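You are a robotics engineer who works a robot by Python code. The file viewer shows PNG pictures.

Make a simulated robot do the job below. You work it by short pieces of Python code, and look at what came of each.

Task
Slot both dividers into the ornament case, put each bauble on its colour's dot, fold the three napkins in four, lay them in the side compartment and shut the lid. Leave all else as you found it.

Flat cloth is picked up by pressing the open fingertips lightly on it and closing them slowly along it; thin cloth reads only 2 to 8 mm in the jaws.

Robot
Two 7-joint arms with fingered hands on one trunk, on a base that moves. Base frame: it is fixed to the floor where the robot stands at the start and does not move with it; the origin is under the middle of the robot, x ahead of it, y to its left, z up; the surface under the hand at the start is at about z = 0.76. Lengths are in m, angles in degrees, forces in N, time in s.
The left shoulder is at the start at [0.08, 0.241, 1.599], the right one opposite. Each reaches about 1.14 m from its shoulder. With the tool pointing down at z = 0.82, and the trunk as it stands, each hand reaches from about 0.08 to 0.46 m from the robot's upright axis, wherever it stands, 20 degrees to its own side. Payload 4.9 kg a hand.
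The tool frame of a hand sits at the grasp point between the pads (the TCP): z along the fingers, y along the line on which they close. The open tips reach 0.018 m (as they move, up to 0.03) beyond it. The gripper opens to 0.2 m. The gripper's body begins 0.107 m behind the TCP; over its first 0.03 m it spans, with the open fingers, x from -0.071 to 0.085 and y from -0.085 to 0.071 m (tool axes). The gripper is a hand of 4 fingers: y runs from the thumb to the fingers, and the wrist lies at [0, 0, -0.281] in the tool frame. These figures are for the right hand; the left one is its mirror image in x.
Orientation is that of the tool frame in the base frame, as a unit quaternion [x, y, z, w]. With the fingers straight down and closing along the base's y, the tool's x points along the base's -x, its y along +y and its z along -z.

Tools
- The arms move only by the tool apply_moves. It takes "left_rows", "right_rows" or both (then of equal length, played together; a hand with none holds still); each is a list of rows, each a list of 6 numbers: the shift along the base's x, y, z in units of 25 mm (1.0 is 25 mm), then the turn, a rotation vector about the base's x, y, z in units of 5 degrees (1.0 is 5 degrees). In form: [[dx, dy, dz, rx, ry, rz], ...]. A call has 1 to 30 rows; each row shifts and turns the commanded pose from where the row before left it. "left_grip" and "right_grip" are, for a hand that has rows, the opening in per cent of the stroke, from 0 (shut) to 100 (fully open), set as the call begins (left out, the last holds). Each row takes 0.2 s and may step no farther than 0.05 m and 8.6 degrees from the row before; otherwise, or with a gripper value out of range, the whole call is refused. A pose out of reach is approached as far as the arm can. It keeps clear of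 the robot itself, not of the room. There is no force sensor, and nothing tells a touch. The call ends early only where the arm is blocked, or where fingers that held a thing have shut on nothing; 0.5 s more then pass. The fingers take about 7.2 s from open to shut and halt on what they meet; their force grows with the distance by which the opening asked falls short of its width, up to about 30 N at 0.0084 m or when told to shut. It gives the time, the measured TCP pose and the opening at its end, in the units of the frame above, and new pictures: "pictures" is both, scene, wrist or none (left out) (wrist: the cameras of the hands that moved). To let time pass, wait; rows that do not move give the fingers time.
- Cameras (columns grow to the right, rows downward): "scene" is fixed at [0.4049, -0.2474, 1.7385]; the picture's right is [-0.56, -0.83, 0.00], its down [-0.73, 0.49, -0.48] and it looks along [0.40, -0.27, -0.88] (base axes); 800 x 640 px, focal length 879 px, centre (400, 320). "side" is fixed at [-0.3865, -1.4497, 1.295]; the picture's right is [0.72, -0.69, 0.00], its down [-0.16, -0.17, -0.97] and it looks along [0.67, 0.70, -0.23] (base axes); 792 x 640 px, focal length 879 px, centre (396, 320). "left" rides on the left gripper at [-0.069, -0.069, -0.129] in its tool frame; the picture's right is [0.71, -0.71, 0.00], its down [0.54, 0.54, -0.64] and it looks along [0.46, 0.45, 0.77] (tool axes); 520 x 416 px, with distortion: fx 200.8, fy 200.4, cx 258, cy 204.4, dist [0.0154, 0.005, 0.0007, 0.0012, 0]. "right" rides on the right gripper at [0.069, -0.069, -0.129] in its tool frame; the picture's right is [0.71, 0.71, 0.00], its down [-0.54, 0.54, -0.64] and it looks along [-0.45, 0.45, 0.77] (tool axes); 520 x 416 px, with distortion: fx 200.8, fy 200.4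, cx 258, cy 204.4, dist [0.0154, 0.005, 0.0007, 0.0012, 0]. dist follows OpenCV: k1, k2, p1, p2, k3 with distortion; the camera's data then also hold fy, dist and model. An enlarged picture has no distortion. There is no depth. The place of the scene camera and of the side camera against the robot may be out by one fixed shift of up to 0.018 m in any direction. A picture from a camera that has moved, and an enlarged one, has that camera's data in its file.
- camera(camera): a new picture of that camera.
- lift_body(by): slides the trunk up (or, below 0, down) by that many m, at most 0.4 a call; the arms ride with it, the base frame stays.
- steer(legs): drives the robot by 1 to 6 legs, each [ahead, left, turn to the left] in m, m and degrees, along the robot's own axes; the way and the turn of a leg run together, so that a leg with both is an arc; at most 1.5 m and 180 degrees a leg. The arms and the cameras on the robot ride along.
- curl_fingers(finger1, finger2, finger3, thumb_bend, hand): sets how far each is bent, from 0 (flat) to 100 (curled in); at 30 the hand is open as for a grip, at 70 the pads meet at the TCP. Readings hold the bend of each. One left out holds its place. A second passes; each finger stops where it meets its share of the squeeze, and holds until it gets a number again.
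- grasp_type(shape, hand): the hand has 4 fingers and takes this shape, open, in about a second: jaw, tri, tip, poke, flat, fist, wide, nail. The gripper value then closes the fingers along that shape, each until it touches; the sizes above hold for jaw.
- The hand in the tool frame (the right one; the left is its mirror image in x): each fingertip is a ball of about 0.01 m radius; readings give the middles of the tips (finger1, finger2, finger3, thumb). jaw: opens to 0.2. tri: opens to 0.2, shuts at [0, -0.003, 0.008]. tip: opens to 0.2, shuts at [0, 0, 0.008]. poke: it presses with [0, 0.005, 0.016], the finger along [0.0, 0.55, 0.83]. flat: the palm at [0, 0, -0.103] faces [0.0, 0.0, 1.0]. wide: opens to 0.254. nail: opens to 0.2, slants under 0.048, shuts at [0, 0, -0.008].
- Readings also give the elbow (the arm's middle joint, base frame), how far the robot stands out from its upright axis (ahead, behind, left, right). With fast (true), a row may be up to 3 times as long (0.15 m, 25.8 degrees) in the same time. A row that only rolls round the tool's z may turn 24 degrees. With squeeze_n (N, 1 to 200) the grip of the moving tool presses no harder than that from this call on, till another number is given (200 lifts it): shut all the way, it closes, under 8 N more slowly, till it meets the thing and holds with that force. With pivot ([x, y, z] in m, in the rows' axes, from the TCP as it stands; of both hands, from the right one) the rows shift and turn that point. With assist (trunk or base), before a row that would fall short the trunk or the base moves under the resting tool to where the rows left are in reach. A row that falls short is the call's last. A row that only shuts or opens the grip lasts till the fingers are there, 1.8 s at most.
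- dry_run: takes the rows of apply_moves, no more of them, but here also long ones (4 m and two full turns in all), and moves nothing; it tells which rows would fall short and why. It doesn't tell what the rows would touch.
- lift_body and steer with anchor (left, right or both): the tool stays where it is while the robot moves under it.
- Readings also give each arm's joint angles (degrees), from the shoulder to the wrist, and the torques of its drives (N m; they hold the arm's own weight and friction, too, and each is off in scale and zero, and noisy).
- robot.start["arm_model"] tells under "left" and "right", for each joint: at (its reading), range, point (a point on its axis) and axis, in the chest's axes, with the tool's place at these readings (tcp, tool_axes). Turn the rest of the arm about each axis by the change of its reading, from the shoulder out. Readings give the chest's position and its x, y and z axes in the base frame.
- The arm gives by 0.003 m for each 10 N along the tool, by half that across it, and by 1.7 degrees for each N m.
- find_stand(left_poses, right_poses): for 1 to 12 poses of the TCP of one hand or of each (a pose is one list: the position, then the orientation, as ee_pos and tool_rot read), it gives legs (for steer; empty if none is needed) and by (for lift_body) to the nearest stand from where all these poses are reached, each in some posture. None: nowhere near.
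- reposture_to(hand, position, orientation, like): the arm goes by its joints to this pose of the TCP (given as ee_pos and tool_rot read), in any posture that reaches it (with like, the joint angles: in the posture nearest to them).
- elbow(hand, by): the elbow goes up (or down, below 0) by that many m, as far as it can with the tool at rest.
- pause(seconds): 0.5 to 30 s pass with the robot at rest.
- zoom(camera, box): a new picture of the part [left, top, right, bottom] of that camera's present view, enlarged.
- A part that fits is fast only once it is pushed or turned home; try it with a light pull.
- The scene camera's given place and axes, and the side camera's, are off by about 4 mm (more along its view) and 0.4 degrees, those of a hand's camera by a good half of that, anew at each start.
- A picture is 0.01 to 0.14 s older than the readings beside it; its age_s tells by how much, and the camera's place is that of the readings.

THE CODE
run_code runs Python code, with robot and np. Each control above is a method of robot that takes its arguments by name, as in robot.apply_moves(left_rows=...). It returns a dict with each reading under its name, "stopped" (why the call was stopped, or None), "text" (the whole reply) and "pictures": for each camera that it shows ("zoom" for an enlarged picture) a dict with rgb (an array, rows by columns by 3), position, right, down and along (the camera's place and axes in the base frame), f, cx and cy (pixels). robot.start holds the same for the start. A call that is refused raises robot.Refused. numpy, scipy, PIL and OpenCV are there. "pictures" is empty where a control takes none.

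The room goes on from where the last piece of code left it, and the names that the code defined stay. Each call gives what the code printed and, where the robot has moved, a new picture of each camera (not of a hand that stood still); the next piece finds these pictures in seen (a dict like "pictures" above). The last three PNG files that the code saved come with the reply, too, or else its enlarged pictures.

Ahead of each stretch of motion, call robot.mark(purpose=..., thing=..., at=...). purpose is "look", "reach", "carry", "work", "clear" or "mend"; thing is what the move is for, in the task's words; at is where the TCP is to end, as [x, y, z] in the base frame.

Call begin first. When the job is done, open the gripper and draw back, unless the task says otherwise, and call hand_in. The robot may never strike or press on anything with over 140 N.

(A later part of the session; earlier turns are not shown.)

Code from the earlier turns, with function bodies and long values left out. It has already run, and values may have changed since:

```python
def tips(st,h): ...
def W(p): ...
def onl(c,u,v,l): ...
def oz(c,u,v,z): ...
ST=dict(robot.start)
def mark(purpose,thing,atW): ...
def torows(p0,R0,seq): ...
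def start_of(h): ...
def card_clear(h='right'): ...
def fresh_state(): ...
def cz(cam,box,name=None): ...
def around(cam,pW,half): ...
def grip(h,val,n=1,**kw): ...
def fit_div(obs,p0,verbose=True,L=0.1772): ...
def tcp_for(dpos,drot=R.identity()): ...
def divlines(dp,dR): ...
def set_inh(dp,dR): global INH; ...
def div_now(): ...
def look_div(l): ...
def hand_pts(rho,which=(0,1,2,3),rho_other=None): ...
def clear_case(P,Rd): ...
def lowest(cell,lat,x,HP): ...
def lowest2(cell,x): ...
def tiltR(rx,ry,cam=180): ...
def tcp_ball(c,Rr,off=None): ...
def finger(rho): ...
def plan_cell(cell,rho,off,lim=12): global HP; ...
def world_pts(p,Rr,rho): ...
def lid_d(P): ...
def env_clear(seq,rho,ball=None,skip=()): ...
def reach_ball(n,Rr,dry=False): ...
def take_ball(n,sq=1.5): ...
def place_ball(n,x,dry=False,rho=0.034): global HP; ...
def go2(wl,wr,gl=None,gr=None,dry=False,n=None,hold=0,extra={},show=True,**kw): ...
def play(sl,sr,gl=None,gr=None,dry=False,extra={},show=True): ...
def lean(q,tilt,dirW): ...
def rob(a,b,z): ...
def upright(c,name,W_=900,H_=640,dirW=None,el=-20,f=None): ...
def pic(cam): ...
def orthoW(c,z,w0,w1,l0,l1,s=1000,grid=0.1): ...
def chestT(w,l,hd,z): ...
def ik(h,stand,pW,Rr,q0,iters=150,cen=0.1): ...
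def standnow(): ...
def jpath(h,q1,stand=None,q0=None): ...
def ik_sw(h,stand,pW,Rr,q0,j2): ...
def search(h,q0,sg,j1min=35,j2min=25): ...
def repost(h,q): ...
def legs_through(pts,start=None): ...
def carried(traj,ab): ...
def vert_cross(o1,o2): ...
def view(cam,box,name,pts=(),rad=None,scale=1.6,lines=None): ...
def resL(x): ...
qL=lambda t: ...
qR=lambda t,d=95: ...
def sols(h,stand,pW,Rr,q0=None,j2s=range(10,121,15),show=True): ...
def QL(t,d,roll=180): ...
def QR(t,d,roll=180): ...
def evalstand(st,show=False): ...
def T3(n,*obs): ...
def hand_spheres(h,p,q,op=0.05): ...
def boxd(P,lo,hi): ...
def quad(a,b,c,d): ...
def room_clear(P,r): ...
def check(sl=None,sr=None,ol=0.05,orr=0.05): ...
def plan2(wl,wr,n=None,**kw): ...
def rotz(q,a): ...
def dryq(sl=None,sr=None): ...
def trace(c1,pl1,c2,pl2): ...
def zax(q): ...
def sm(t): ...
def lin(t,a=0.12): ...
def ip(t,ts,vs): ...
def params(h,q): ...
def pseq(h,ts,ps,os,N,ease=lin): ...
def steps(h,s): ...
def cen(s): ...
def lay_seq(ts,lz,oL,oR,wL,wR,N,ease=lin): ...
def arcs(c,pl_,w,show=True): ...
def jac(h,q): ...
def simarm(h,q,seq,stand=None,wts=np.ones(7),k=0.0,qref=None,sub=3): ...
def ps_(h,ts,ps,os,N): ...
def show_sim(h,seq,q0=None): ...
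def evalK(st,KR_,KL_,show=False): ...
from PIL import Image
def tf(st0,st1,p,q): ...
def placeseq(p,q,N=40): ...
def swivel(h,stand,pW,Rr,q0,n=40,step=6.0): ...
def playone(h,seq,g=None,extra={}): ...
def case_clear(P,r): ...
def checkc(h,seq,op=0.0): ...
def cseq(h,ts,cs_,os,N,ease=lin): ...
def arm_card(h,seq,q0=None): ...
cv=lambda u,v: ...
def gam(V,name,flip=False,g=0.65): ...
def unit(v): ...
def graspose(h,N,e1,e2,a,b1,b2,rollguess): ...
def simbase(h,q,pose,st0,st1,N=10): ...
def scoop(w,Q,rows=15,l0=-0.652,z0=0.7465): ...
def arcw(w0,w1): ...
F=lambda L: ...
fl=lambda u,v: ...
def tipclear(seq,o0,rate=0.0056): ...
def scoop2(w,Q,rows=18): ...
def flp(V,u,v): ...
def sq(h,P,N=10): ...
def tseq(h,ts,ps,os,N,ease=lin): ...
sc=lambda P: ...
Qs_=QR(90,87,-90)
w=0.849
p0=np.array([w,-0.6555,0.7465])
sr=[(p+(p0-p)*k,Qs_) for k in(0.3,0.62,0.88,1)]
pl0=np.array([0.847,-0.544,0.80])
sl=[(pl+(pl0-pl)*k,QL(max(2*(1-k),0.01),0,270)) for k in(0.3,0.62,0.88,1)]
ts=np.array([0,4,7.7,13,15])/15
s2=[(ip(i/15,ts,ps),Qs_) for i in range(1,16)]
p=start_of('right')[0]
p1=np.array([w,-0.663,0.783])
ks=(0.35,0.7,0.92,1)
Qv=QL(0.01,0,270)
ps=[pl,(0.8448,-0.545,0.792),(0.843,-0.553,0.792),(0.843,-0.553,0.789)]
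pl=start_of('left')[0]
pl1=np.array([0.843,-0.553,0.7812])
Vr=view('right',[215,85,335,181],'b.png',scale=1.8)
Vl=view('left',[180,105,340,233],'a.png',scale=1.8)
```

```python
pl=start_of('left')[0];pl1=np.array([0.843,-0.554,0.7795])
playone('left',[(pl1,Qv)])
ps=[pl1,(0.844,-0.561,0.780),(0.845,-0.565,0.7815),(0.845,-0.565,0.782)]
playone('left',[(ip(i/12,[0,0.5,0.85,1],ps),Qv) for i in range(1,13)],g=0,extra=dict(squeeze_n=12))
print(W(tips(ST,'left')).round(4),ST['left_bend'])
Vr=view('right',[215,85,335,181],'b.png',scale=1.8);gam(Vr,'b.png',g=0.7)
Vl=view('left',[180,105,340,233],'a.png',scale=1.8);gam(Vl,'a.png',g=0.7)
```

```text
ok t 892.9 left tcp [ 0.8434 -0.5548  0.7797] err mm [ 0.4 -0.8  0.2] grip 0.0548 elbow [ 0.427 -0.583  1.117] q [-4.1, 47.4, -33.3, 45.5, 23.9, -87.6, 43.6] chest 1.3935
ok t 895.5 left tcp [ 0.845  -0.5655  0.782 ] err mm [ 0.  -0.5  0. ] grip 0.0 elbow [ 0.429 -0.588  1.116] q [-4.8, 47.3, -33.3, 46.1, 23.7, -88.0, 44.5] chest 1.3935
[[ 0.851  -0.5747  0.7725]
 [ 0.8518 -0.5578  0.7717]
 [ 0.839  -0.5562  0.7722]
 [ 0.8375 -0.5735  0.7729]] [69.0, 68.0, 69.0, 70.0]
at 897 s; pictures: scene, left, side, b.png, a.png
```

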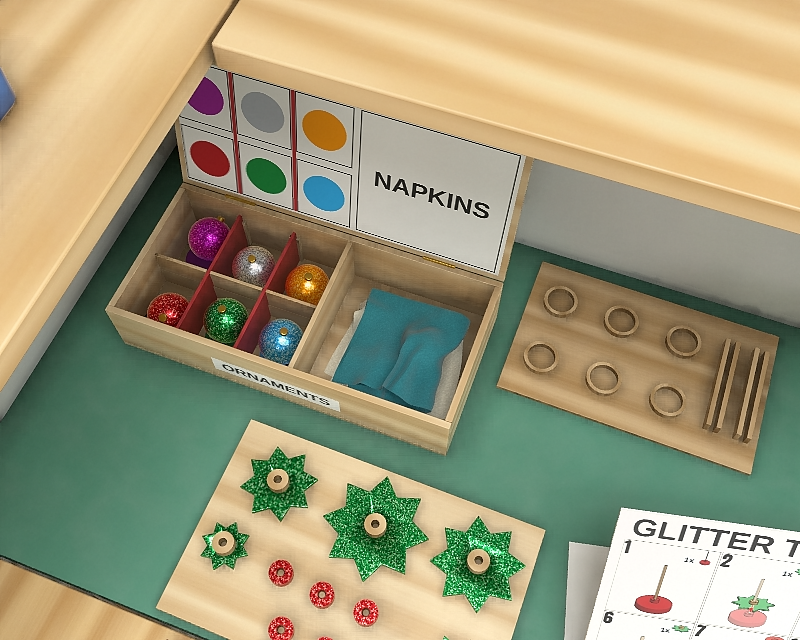

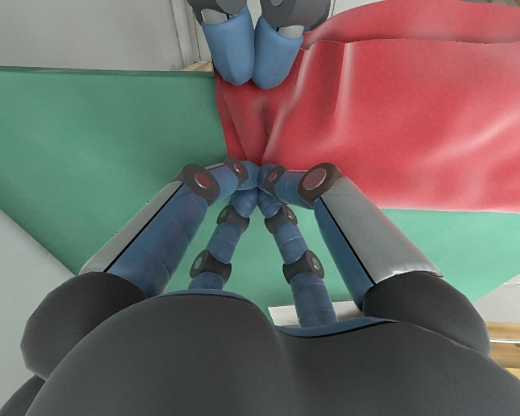

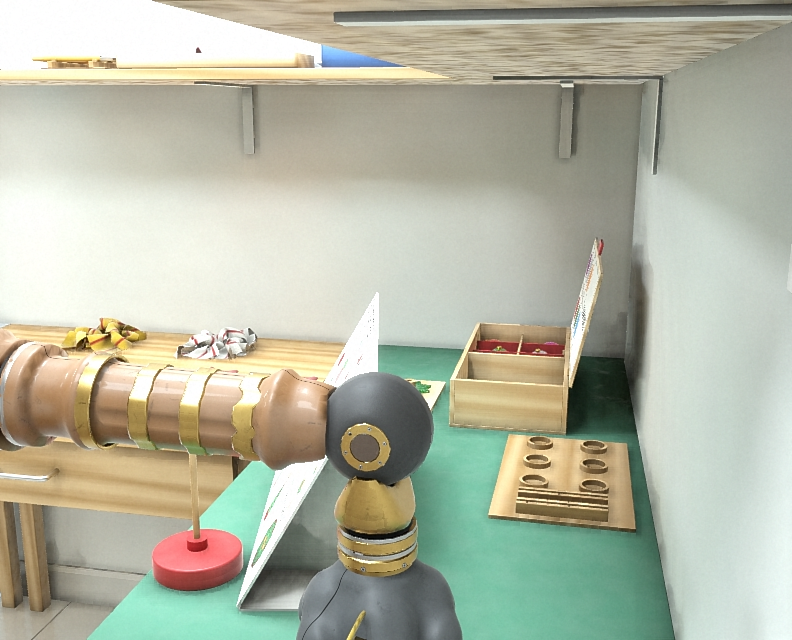

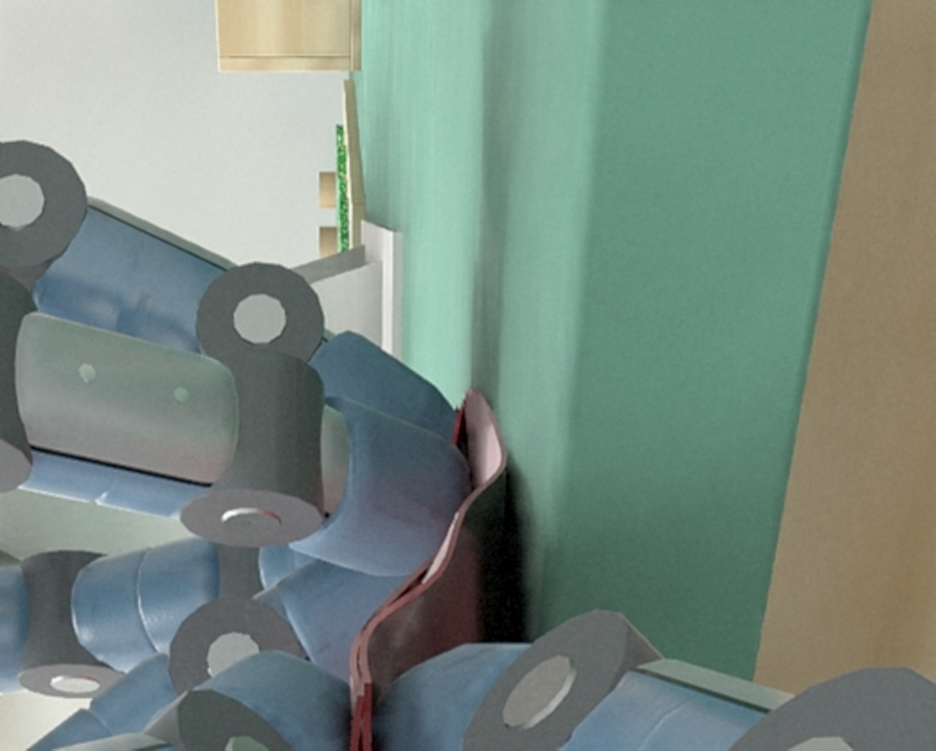

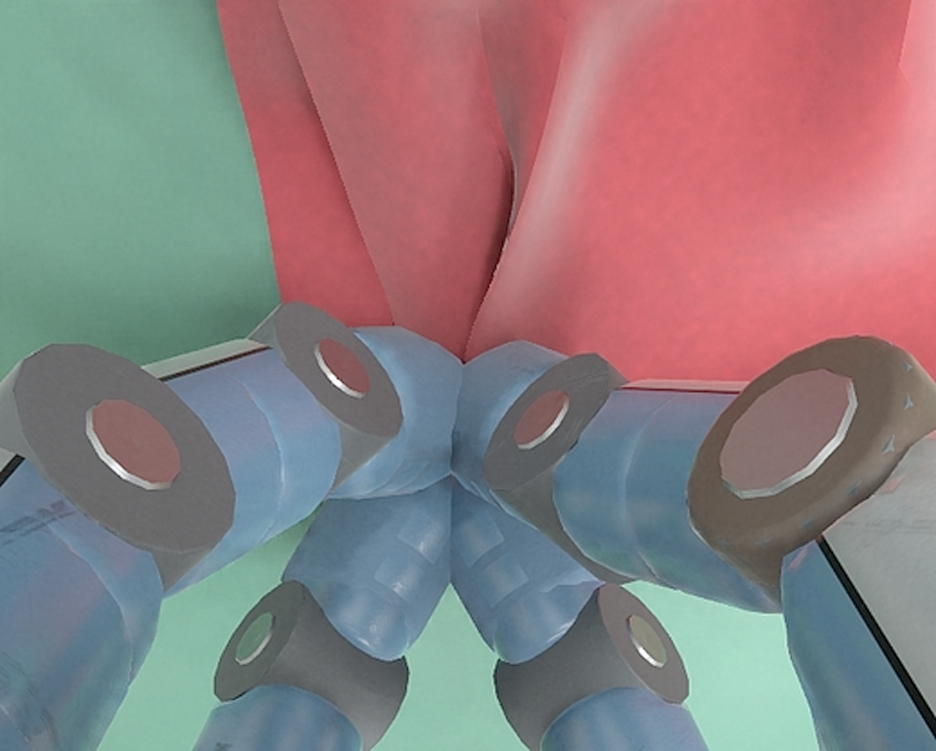

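```python
N=28;ts=[0,0.18,0.4,0.62,0.82,1]
SL=cseq('left',ts,[(0.832,-0.565,0.808),(0.795,-0.564,0.826),(0.738,-0.563,0.818),(0.672,-0.562,0.805),(0.617,-0.562,0.789)],[(2,0,234),(5,0,188),(9,0,142),(12,0,108),(15,0,90)],N)
SR=cseq('right',ts,[(0.836,-0.654,0.812),(0.80,-0.653,0.826),(0.743,-0.652,0.817),(0.677,-0.651,0.805),(0.623,-0.651,0.793)],[(88,87,-51),(84,87,-3),(76,87,42),(68,87,68),(65,87,78)],N)
print(steps('left',SL),steps('right',SR),[round(float(np.linalg.norm(cen(a)-cen(b))),3) for a,b in zip(SL,SR)][::3])
c=check(SL,SR,0,0);ok=dryq(SL,SR);show_sim('left',SL)
if ok and min(v[0] for v in c.values())>0.003 and max(steps('left',SL)[1],steps('right',SR)[1])<8.55:
    mark('work','red napkin',SL[-1][0])
    play(SL[:11],SR[:11])
    Vr=view('right',[140,60,380,252],'b.png',scale=1.8);gam(Vr,'b.png',g=0.7)
    Vl=view('left',[100,20,420,276],'a.png',scale=1.8);gam(Vl,'a.png',g=0.7)
```

```text
(np.float64(0.014), np.float64(8.8)) (np.float64(0.014), np.float64(9.0)) [0.091, 0.09, 0.089, 0.089, 0.089, 0.089, 0.089, 0.089, 0.089, 0.089]
clear: {'Ltable': (0.004, 0), 'Rtable': (0.01, 0), 'LR': (0.029, 17)}
28 every row is in reach
left end [  60.   33.  -96.  108.   29.  -88. -119.] elbow [ 0.14 -0.47  1.01] min margin [ 47.  75.  51.  39. 132.  20.  53.] J2 range 33.0 49.0
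at 897 s; pictures: scene, side
```

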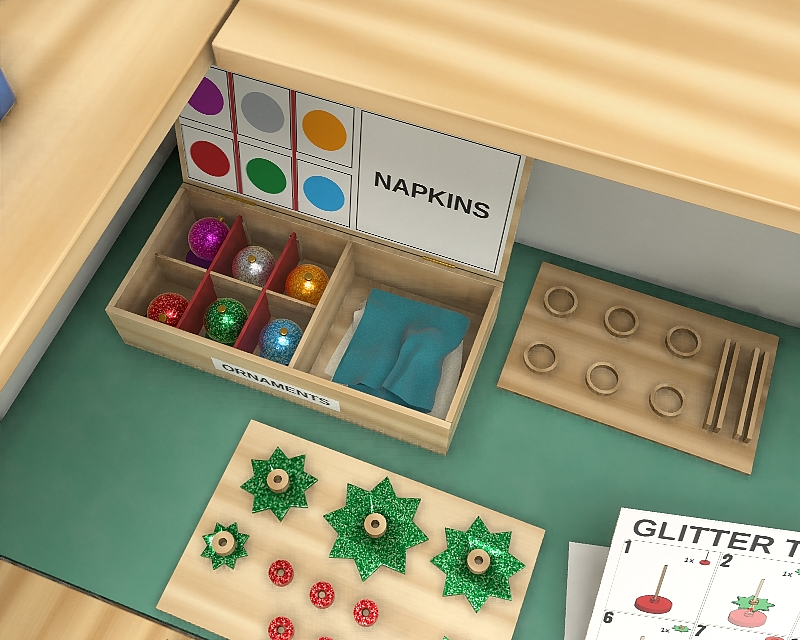

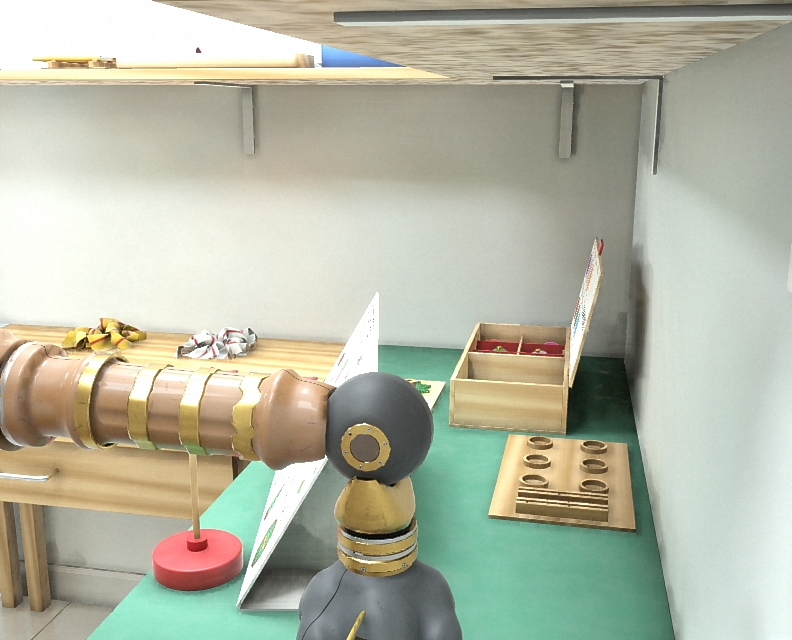

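```python
N=30
SL=cseq('left',ts,[(0.832,-0.565,0.808),(0.795,-0.564,0.826),(0.738,-0.563,0.818),(0.672,-0.562,0.805),(0.617,-0.562,0.789)],[(2,0,234),(5,0,188),(9,0,142),(12,0,108),(15,0,90)],N)
SR=cseq('right',ts,[(0.836,-0.654,0.812),(0.80,-0.653,0.826),(0.743,-0.652,0.817),(0.677,-0.651,0.805),(0.623,-0.651,0.793)],[(88,87,-51),(84,87,-3),(76,87,42),(68,87,68),(65,87,78)],N)
print(steps('left',SL),steps('right',SR))
if max(steps('left',SL)[1],steps('right',SR)[1])<8.55:
    mark('work','red napkin',SL[-1][0])
    play(SL[:12],SR[:12])
    Vr=view('right',[140,60,380,252],'b.png',scale=1.8);gam(Vr,'b.png',g=0.7)
    Vl=view('left',[100,20,420,276],'a.png',scale=1.8);gam(Vl,'a.png',g=0.7)
```

```text
(np.float64(0.013), np.float64(8.2)) (np.float64(0.013), np.float64(8.4))
ok t 900.0 chest 1.3939
  left tcp [ 0.7977 -0.5648  0.8335] err mm [ 0.6 -0.8 -0.4] rot 0.3 grip 0.0 elbow [ 0.358 -0.525  1.078] q [12.4, 41.9, -51.8, 73.0, 31.5, -95.0, -25.4]
  right tcp [ 0.8031 -0.6611  0.8267] err mm [ 0.8 -0.1 -0. ] rot 0.4 grip 0.0 elbow [ 0.412 -1.091  0.955] q [-0.7, 6.7, 7.8, 75.3, 87.0, -65.1, 44.4]
at 900 s; pictures: scene, right, left, side, b.png, a.png
```

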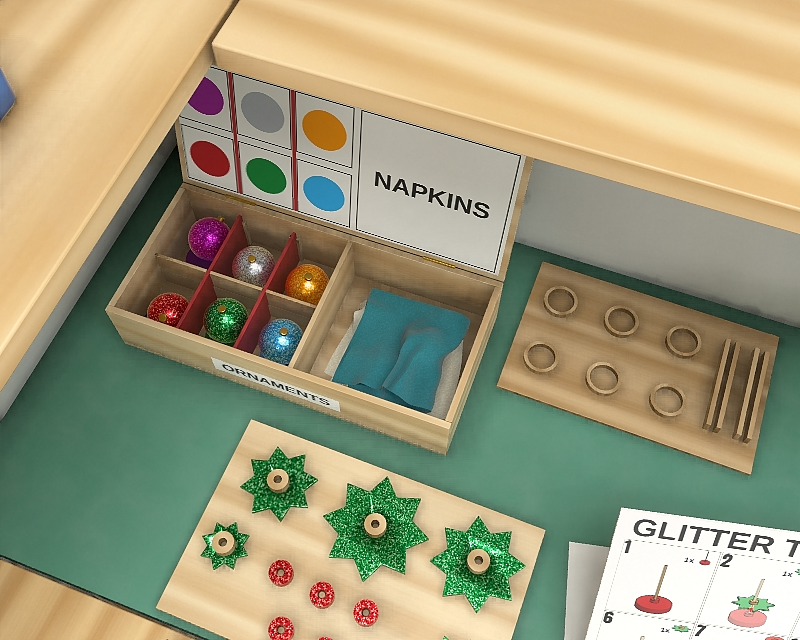

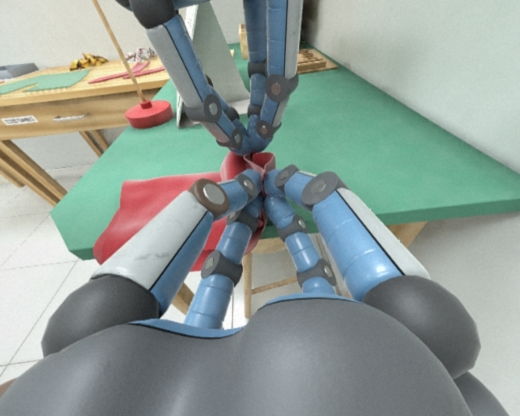

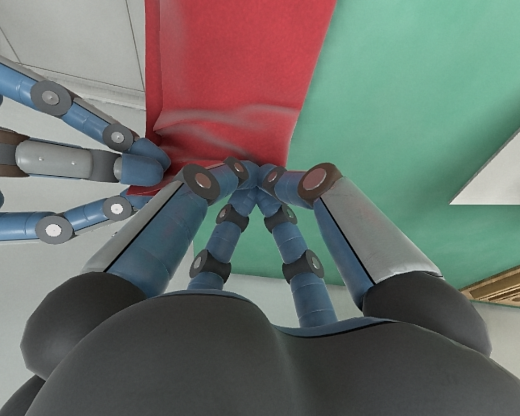

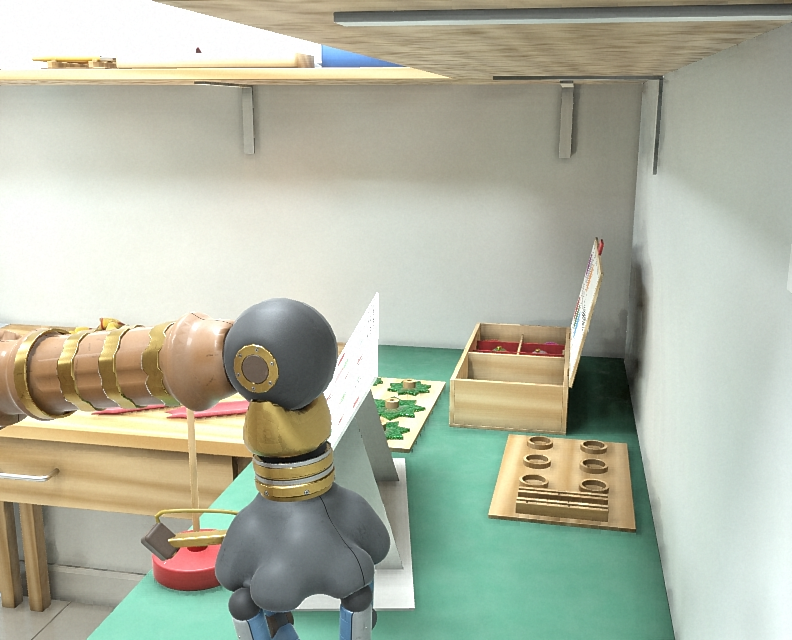

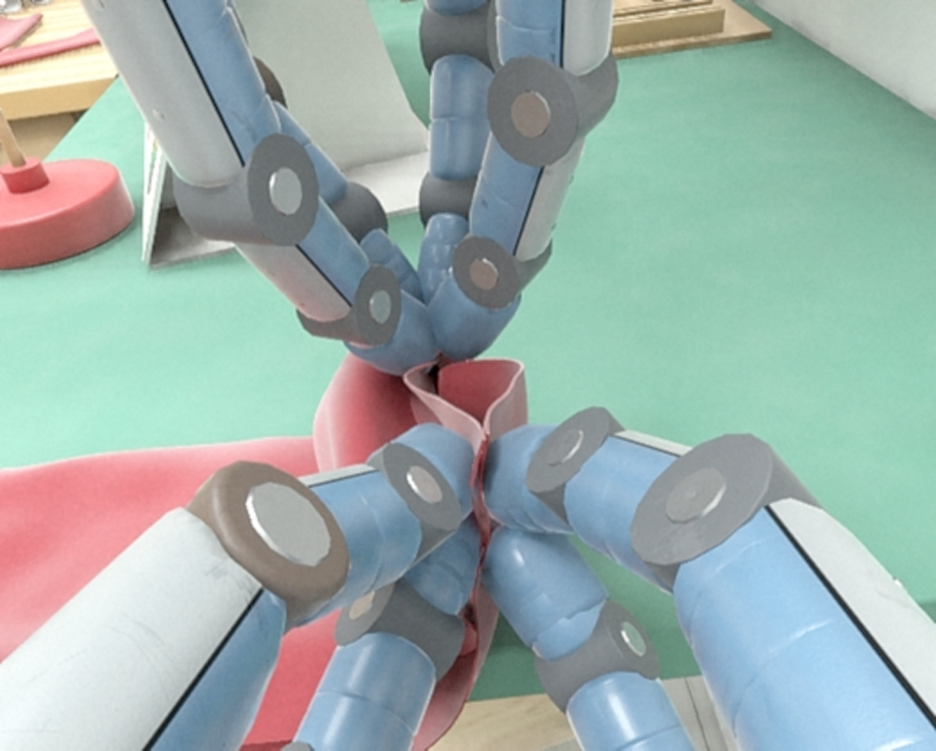

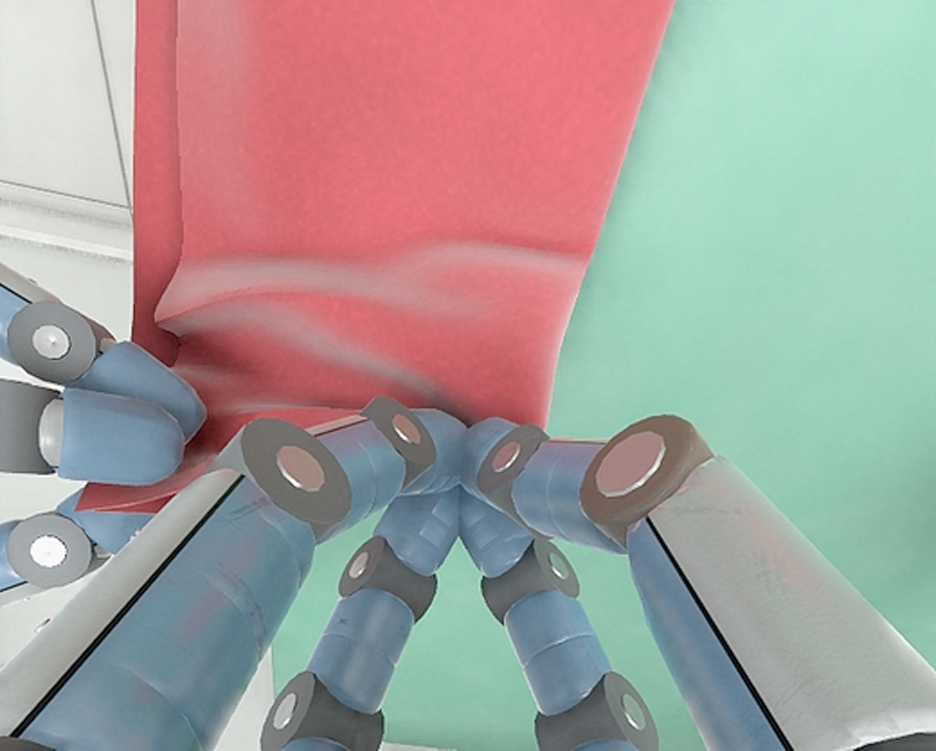

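```python
for uv in[(350,355),(325,395),(314,430),(318,468),(300,438),(200,450),(80,457)]: print(uv,[onl(Vr,*uv,l)[[0,2]].round(3).tolist() for l in(-0.54,-0.56,-0.58)])
pl=[(675,0),(630,120),(587,262),(560,340),(547,425)]
for uv in pl: print(uv,[oz(Vl,*uv,z)[:2].round(3).tolist() for z in(0.765,0.785,0.805)])
R_=pic('right');print('front fold corner',oz(R_,122,183,0.768).round(3))
Vr2=view('right',[200,130,290,202],'b.png',scale=1.8);gam(Vr2,'b.png',g=0.8)
```

```text
(350, 355) [[0.771, 0.801], [0.774, 0.813], [0.777, 0.824]]
(325, 395) [[0.759, 0.787], [0.763, 0.8], [0.767, 0.812]]
(314, 430) [[0.751, 0.773], [0.756, 0.787], [0.761, 0.8]]
(318, 468) [[0.749, 0.756], [0.754, 0.771], [0.759, 0.786]]
(300, 438) [[0.745, 0.77], [0.751, 0.784], [0.756, 0.798]]
(200, 450) [[0.708, 0.771], [0.716, 0.785], [0.725, 0.798]]
(80, 457) [[0.664, 0.774], [0.676, 0.788], [0.688, 0.801]]
(675, 0) [[0.694, -0.537], [0.694, -0.542], [0.693, -0.547]]
(630, 120) [[0.718, -0.538], [0.715, -0.543], [0.712, -0.548]]
(587, 262) [[0.754, -0.537], [0.747, -0.542], [0.741, -0.547]]
(560, 340) [[0.78, -0.538], [0.77, -0.542], [0.761, -0.547]]
(547, 425) [[0.813, -0.532], [0.8, -0.538], [0.787, -0.543]]
front fold corner [ 0.603 -0.536  0.768]
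at 900 s; pictures: b.png
```

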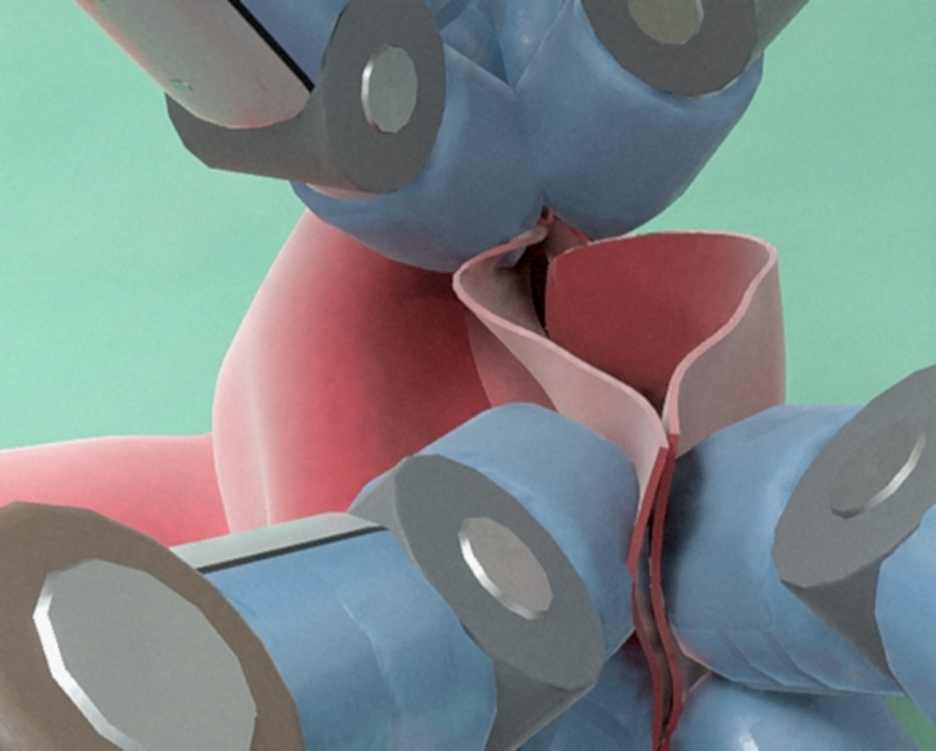

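```python
N=19;ts=[0,0.21,0.42,0.62,0.82,1]
SL=cseq('left',ts,[(0.768,-0.564,0.846),(0.732,-0.563,0.846),(0.695,-0.562,0.829),(0.655,-0.562,0.808),(0.617,-0.562,0.790)],[(7,0,160),(9,0,132),(11,0,111),(13,0,97),(15,0,88)],N)
SR=cseq('right',ts,[(0.773,-0.653,0.845),(0.737,-0.652,0.845),(0.70,-0.651,0.829),(0.66,-0.651,0.809),(0.623,-0.651,0.793)],[(80,87,22),(75,87,45),(70,87,62),(67,87,73),(65,87,78)],N)
print(steps('left',SL),steps('right',SR))
c=check(SL,SR,0,0);ok=dryq(SL,SR)
if ok and min(v[0] for v in c.values())>0.003 and max(steps('left',SL)[1],steps('right',SR)[1])<8.55:
    play(SL,SR)
    L=pic('left');R_=pic('right')
    Vr=view('right',[165,50,405,242],'b.png',scale=1.8);gam(Vr,'b.png',g=0.7)
    Vl=view('left',[100,40,400,280],'a.png',scale=1.8);gam(Vl,'a.png',g=0.7)
    Image.fromarray(orthoW(L,0.768,0.55,0.80,-0.70,-0.47,s=3000,grid=0.05)).save('c.png')
```

```text
(np.float64(0.014), np.float64(8.8)) (np.float64(0.014), np.float64(8.1))
clear: {'Ltable': (0.017, 18), 'Rtable': (0.018, 18), 'LR': (0.031, 8)}
19 every row is in reach
at 900 s; pictures: scene, side
```

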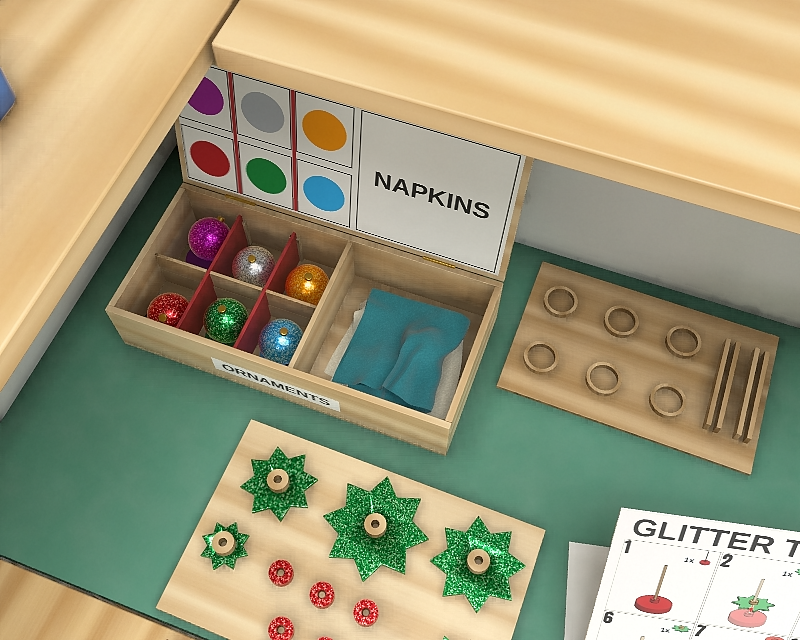

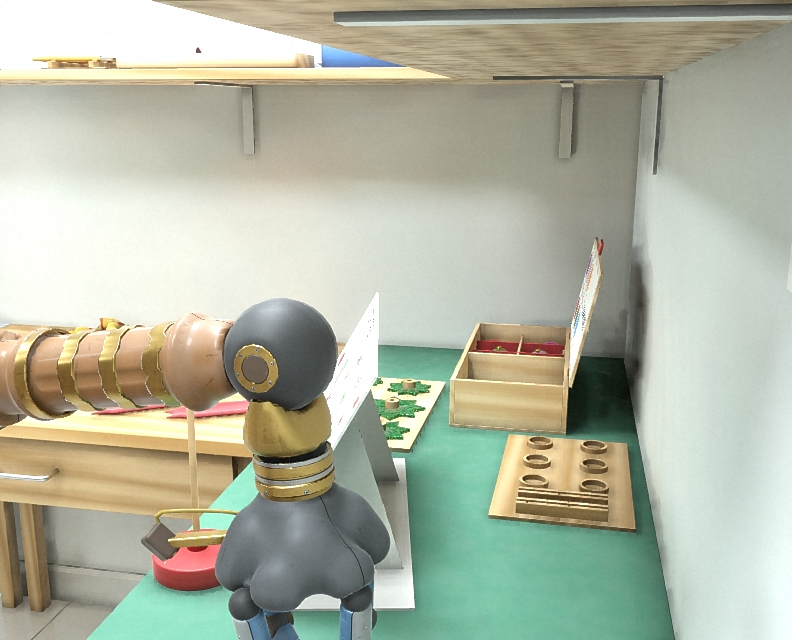

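```python
N=20
SL=cseq('left',ts,[(0.768,-0.564,0.846),(0.732,-0.563,0.846),(0.695,-0.562,0.829),(0.655,-0.562,0.808),(0.617,-0.562,0.790)],[(7,0,160),(9,0,133),(11,0,111),(13,0,97),(15,0,88)],N)
SR=cseq('right',ts,[(0.773,-0.653,0.845),(0.737,-0.652,0.845),(0.70,-0.651,0.829),(0.66,-0.651,0.809),(0.623,-0.651,0.793)],[(80,87,22),(75,87,45),(70,87,62),(67,87,73),(65,87,78)],N)
print(steps('left',SL),steps('right',SR))
play(SL,SR)
L=pic('left');R_=pic('right')
Vr=view('right',[165,50,405,242],'b.png',scale=1.8);gam(Vr,'b.png',g=0.7)
Vl=view('left',[100,40,400,280],'a.png',scale=1.8);gam(Vl,'a.png',g=0.7)
Image.fromarray(orthoW(L,0.768,0.55,0.80,-0.70,-0.47,s=3000,grid=0.05)).save('c.png')
```

```text
(np.float64(0.013), np.float64(8.2)) (np.float64(0.013), np.float64(7.6))
ok t 905.4 chest 1.3934
  left tcp [ 0.6145 -0.5627  0.7976] err mm [-0.4 -0.7 -0.1] rot 0.2 grip 0.0 elbow [ 0.142 -0.453  1.028] q [60.5, 35.9, -98.6, 109.1, 31.3, -86.1, -118.5]
  right tcp [ 0.6234 -0.6587  0.7961] err mm [ 0.8 -0.5 -0.3] rot 0.3 grip 0.0 elbow [ 0.281 -1.168  0.948] q [-8.5, -12.8, -0.6, 104.2, 57.3, -54.4, -11.4]
at 908 s; pictures: scene, right, left, side, b.png, a.png, c.png
```

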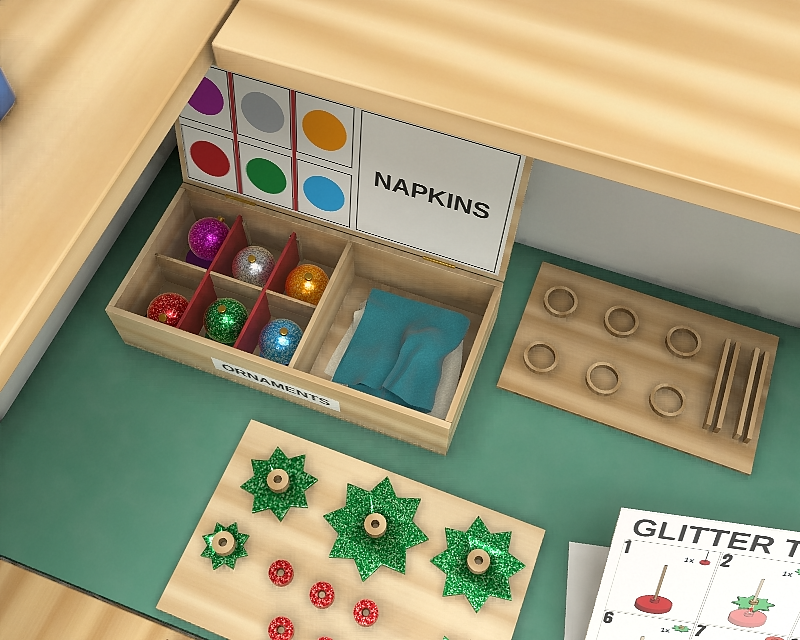

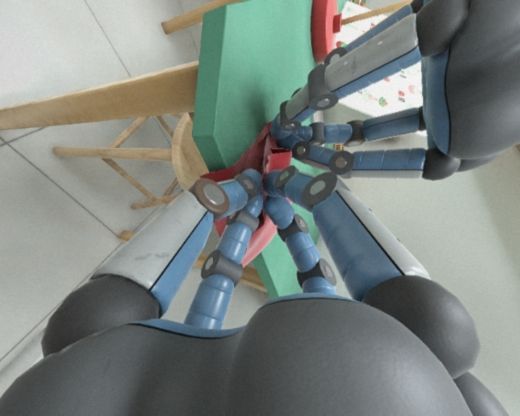

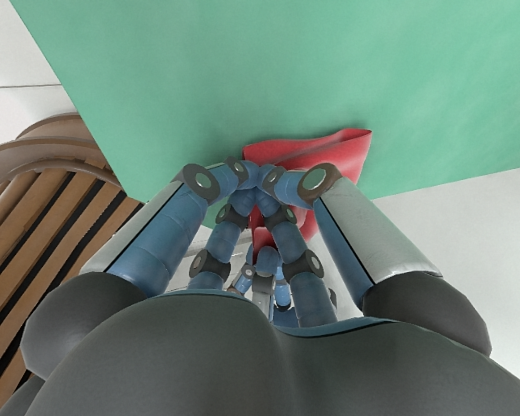

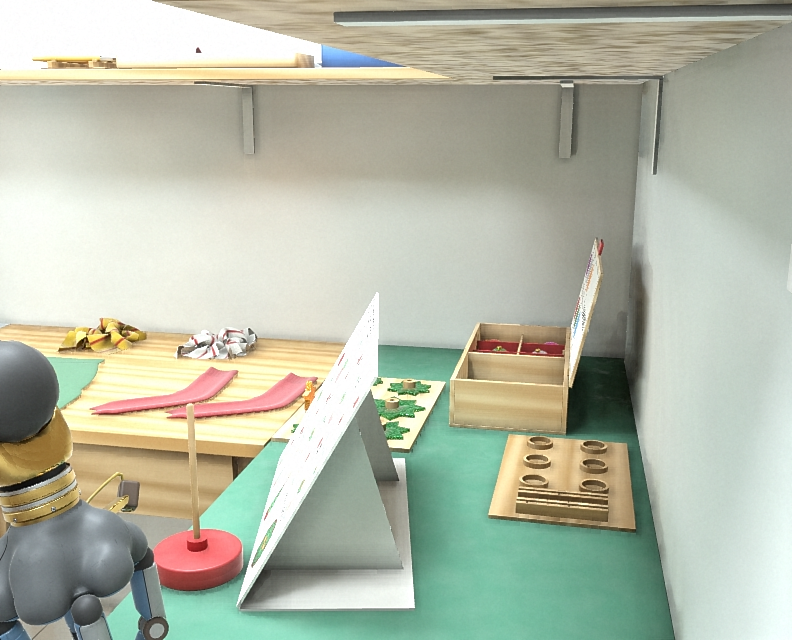

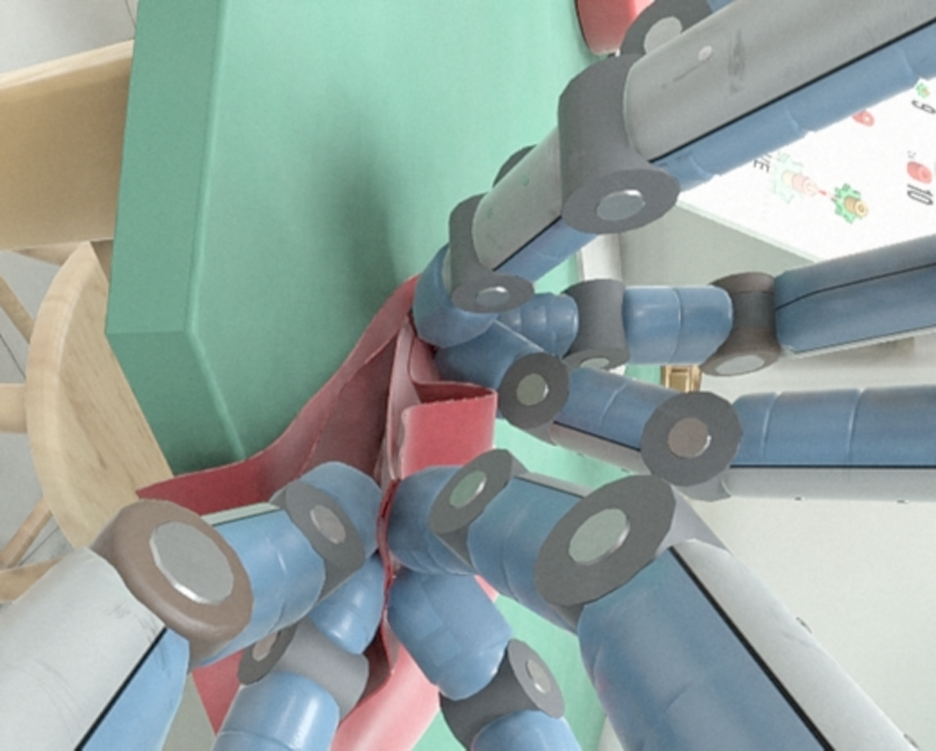

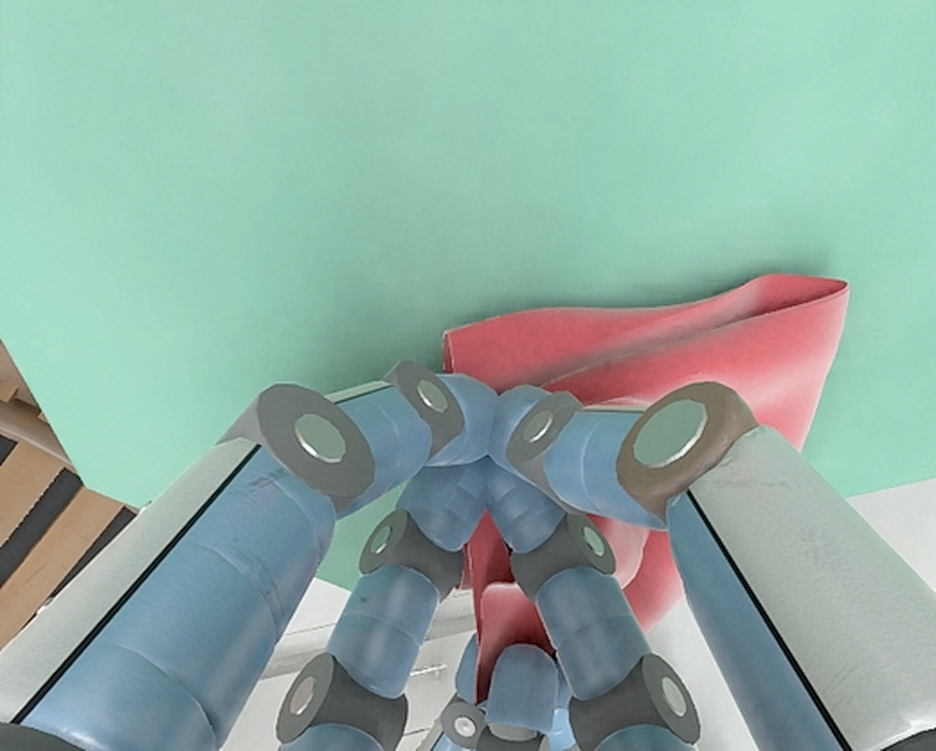

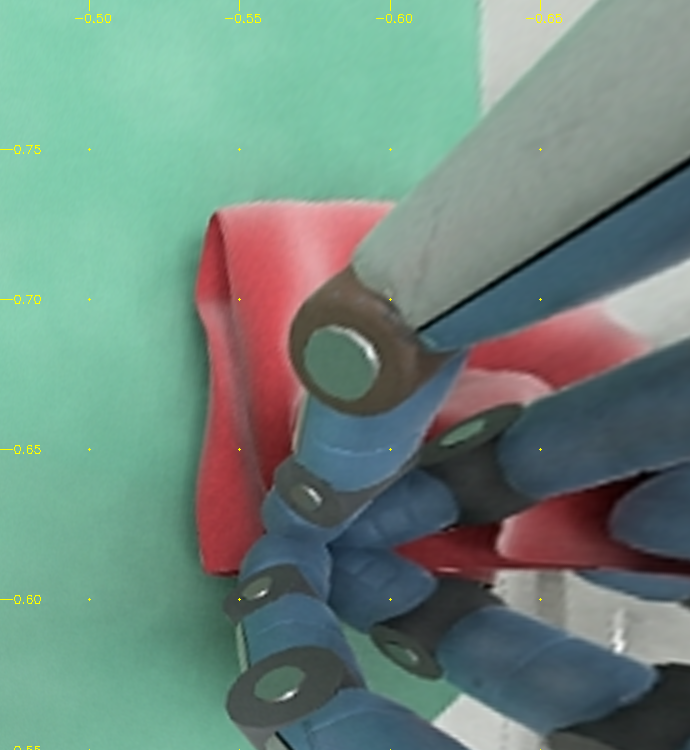

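```python
Vr=view('right',[235,105,325,177],'b.png',scale=1.8);gam(Vr,'b.png',g=0.7)
Vl=view('left',[215,110,385,280],'a.png',scale=1.8);gam(Vl,'a.png',g=0.7)
print(W(tips(ST,'left')).round(4))
```

```text
[[ 0.6116 -0.5533  0.787 ]
 [ 0.6083 -0.5703  0.7853]
 [ 0.622  -0.5708  0.7909]
 [ 0.6241 -0.5557  0.7912]]
at 913 s; pictures: b.png, a.png
```

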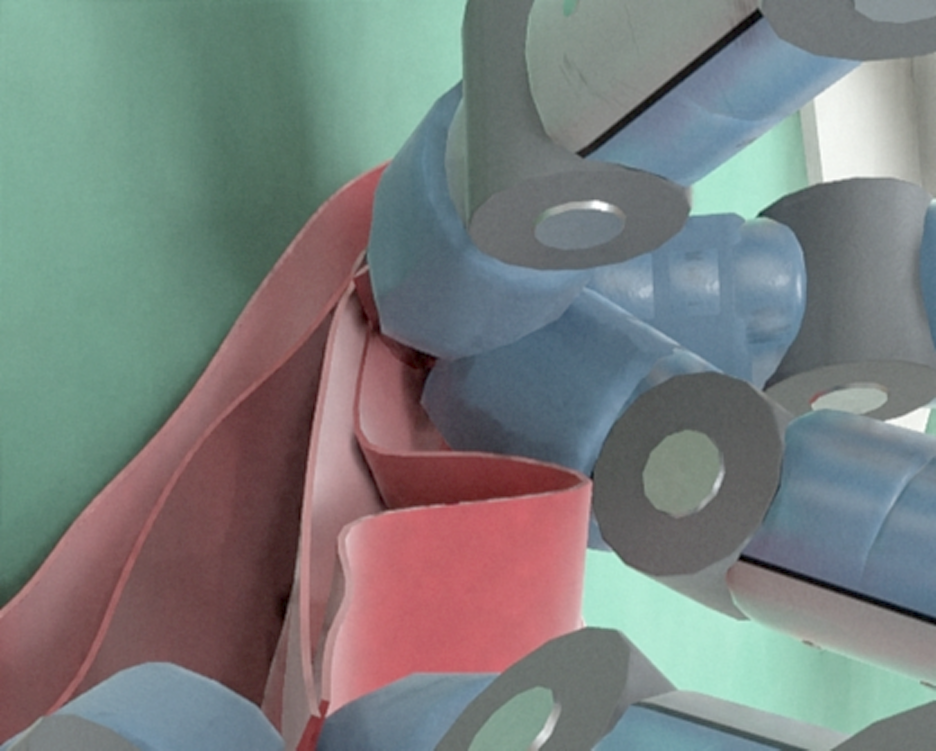

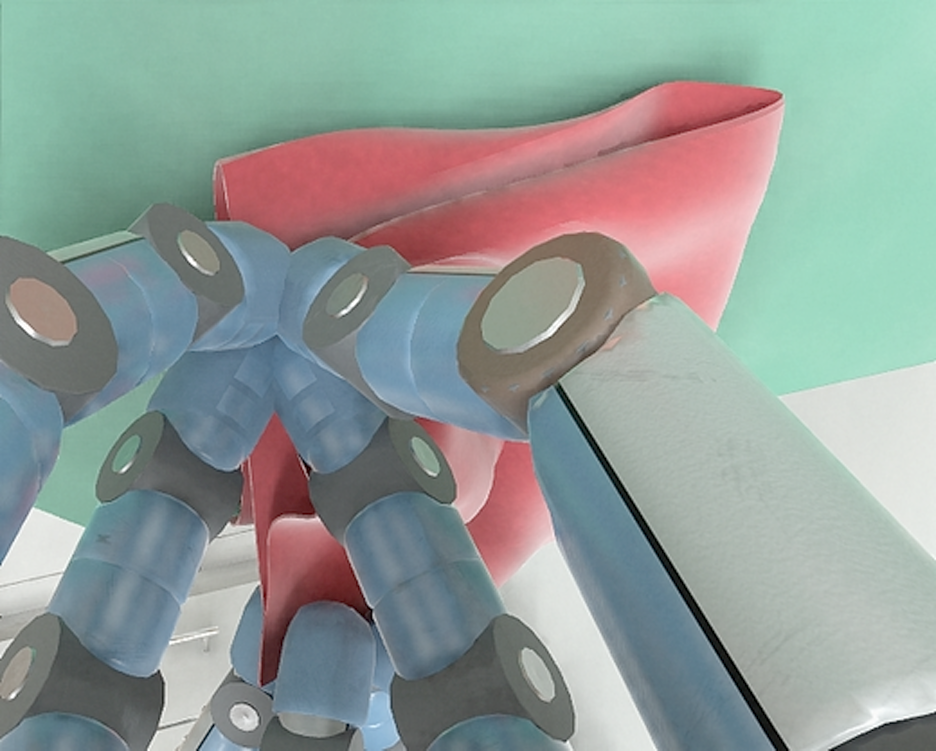

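```python
sl=cseq('left',[0,0.15,0.62,1],[(0.617,-0.561,0.787),(0.615,-0.545,0.788),(0.612,-0.535,0.825)],[(13,0,88),(10,0,88),(10,0,90)],11)
c=check(sl,None,0.04,0)
mark('clear','red napkin',sl[-1][0])
playone('left',sl,g=20)
L=pic('left');R_=pic('right')
Vr=view('right',[215,85,345,189],'b.png',scale=1.8);gam(Vr,'b.png',g=0.7)
Vl=view('left',[200,100,370,260],'a.png',scale=1.8);gam(Vl,'a.png',g=0.7)
```

```text
clear: {'Ltable': (0.011, 1), 'Rtable': (0.018, 10), 'LR': (0.036, 0)}
ok t 916.6 left tcp [ 0.6109 -0.5362  0.8329] err mm [ 0.3 -1.2  0. ] grip 0.0385 elbow [ 0.165 -0.431  1.047] q [56.0, 39.4, -91.9, 108.9, 37.2, -93.8, -116.7] chest 1.3934
at 919 s; pictures: scene, left, side, b.png, a.png
```

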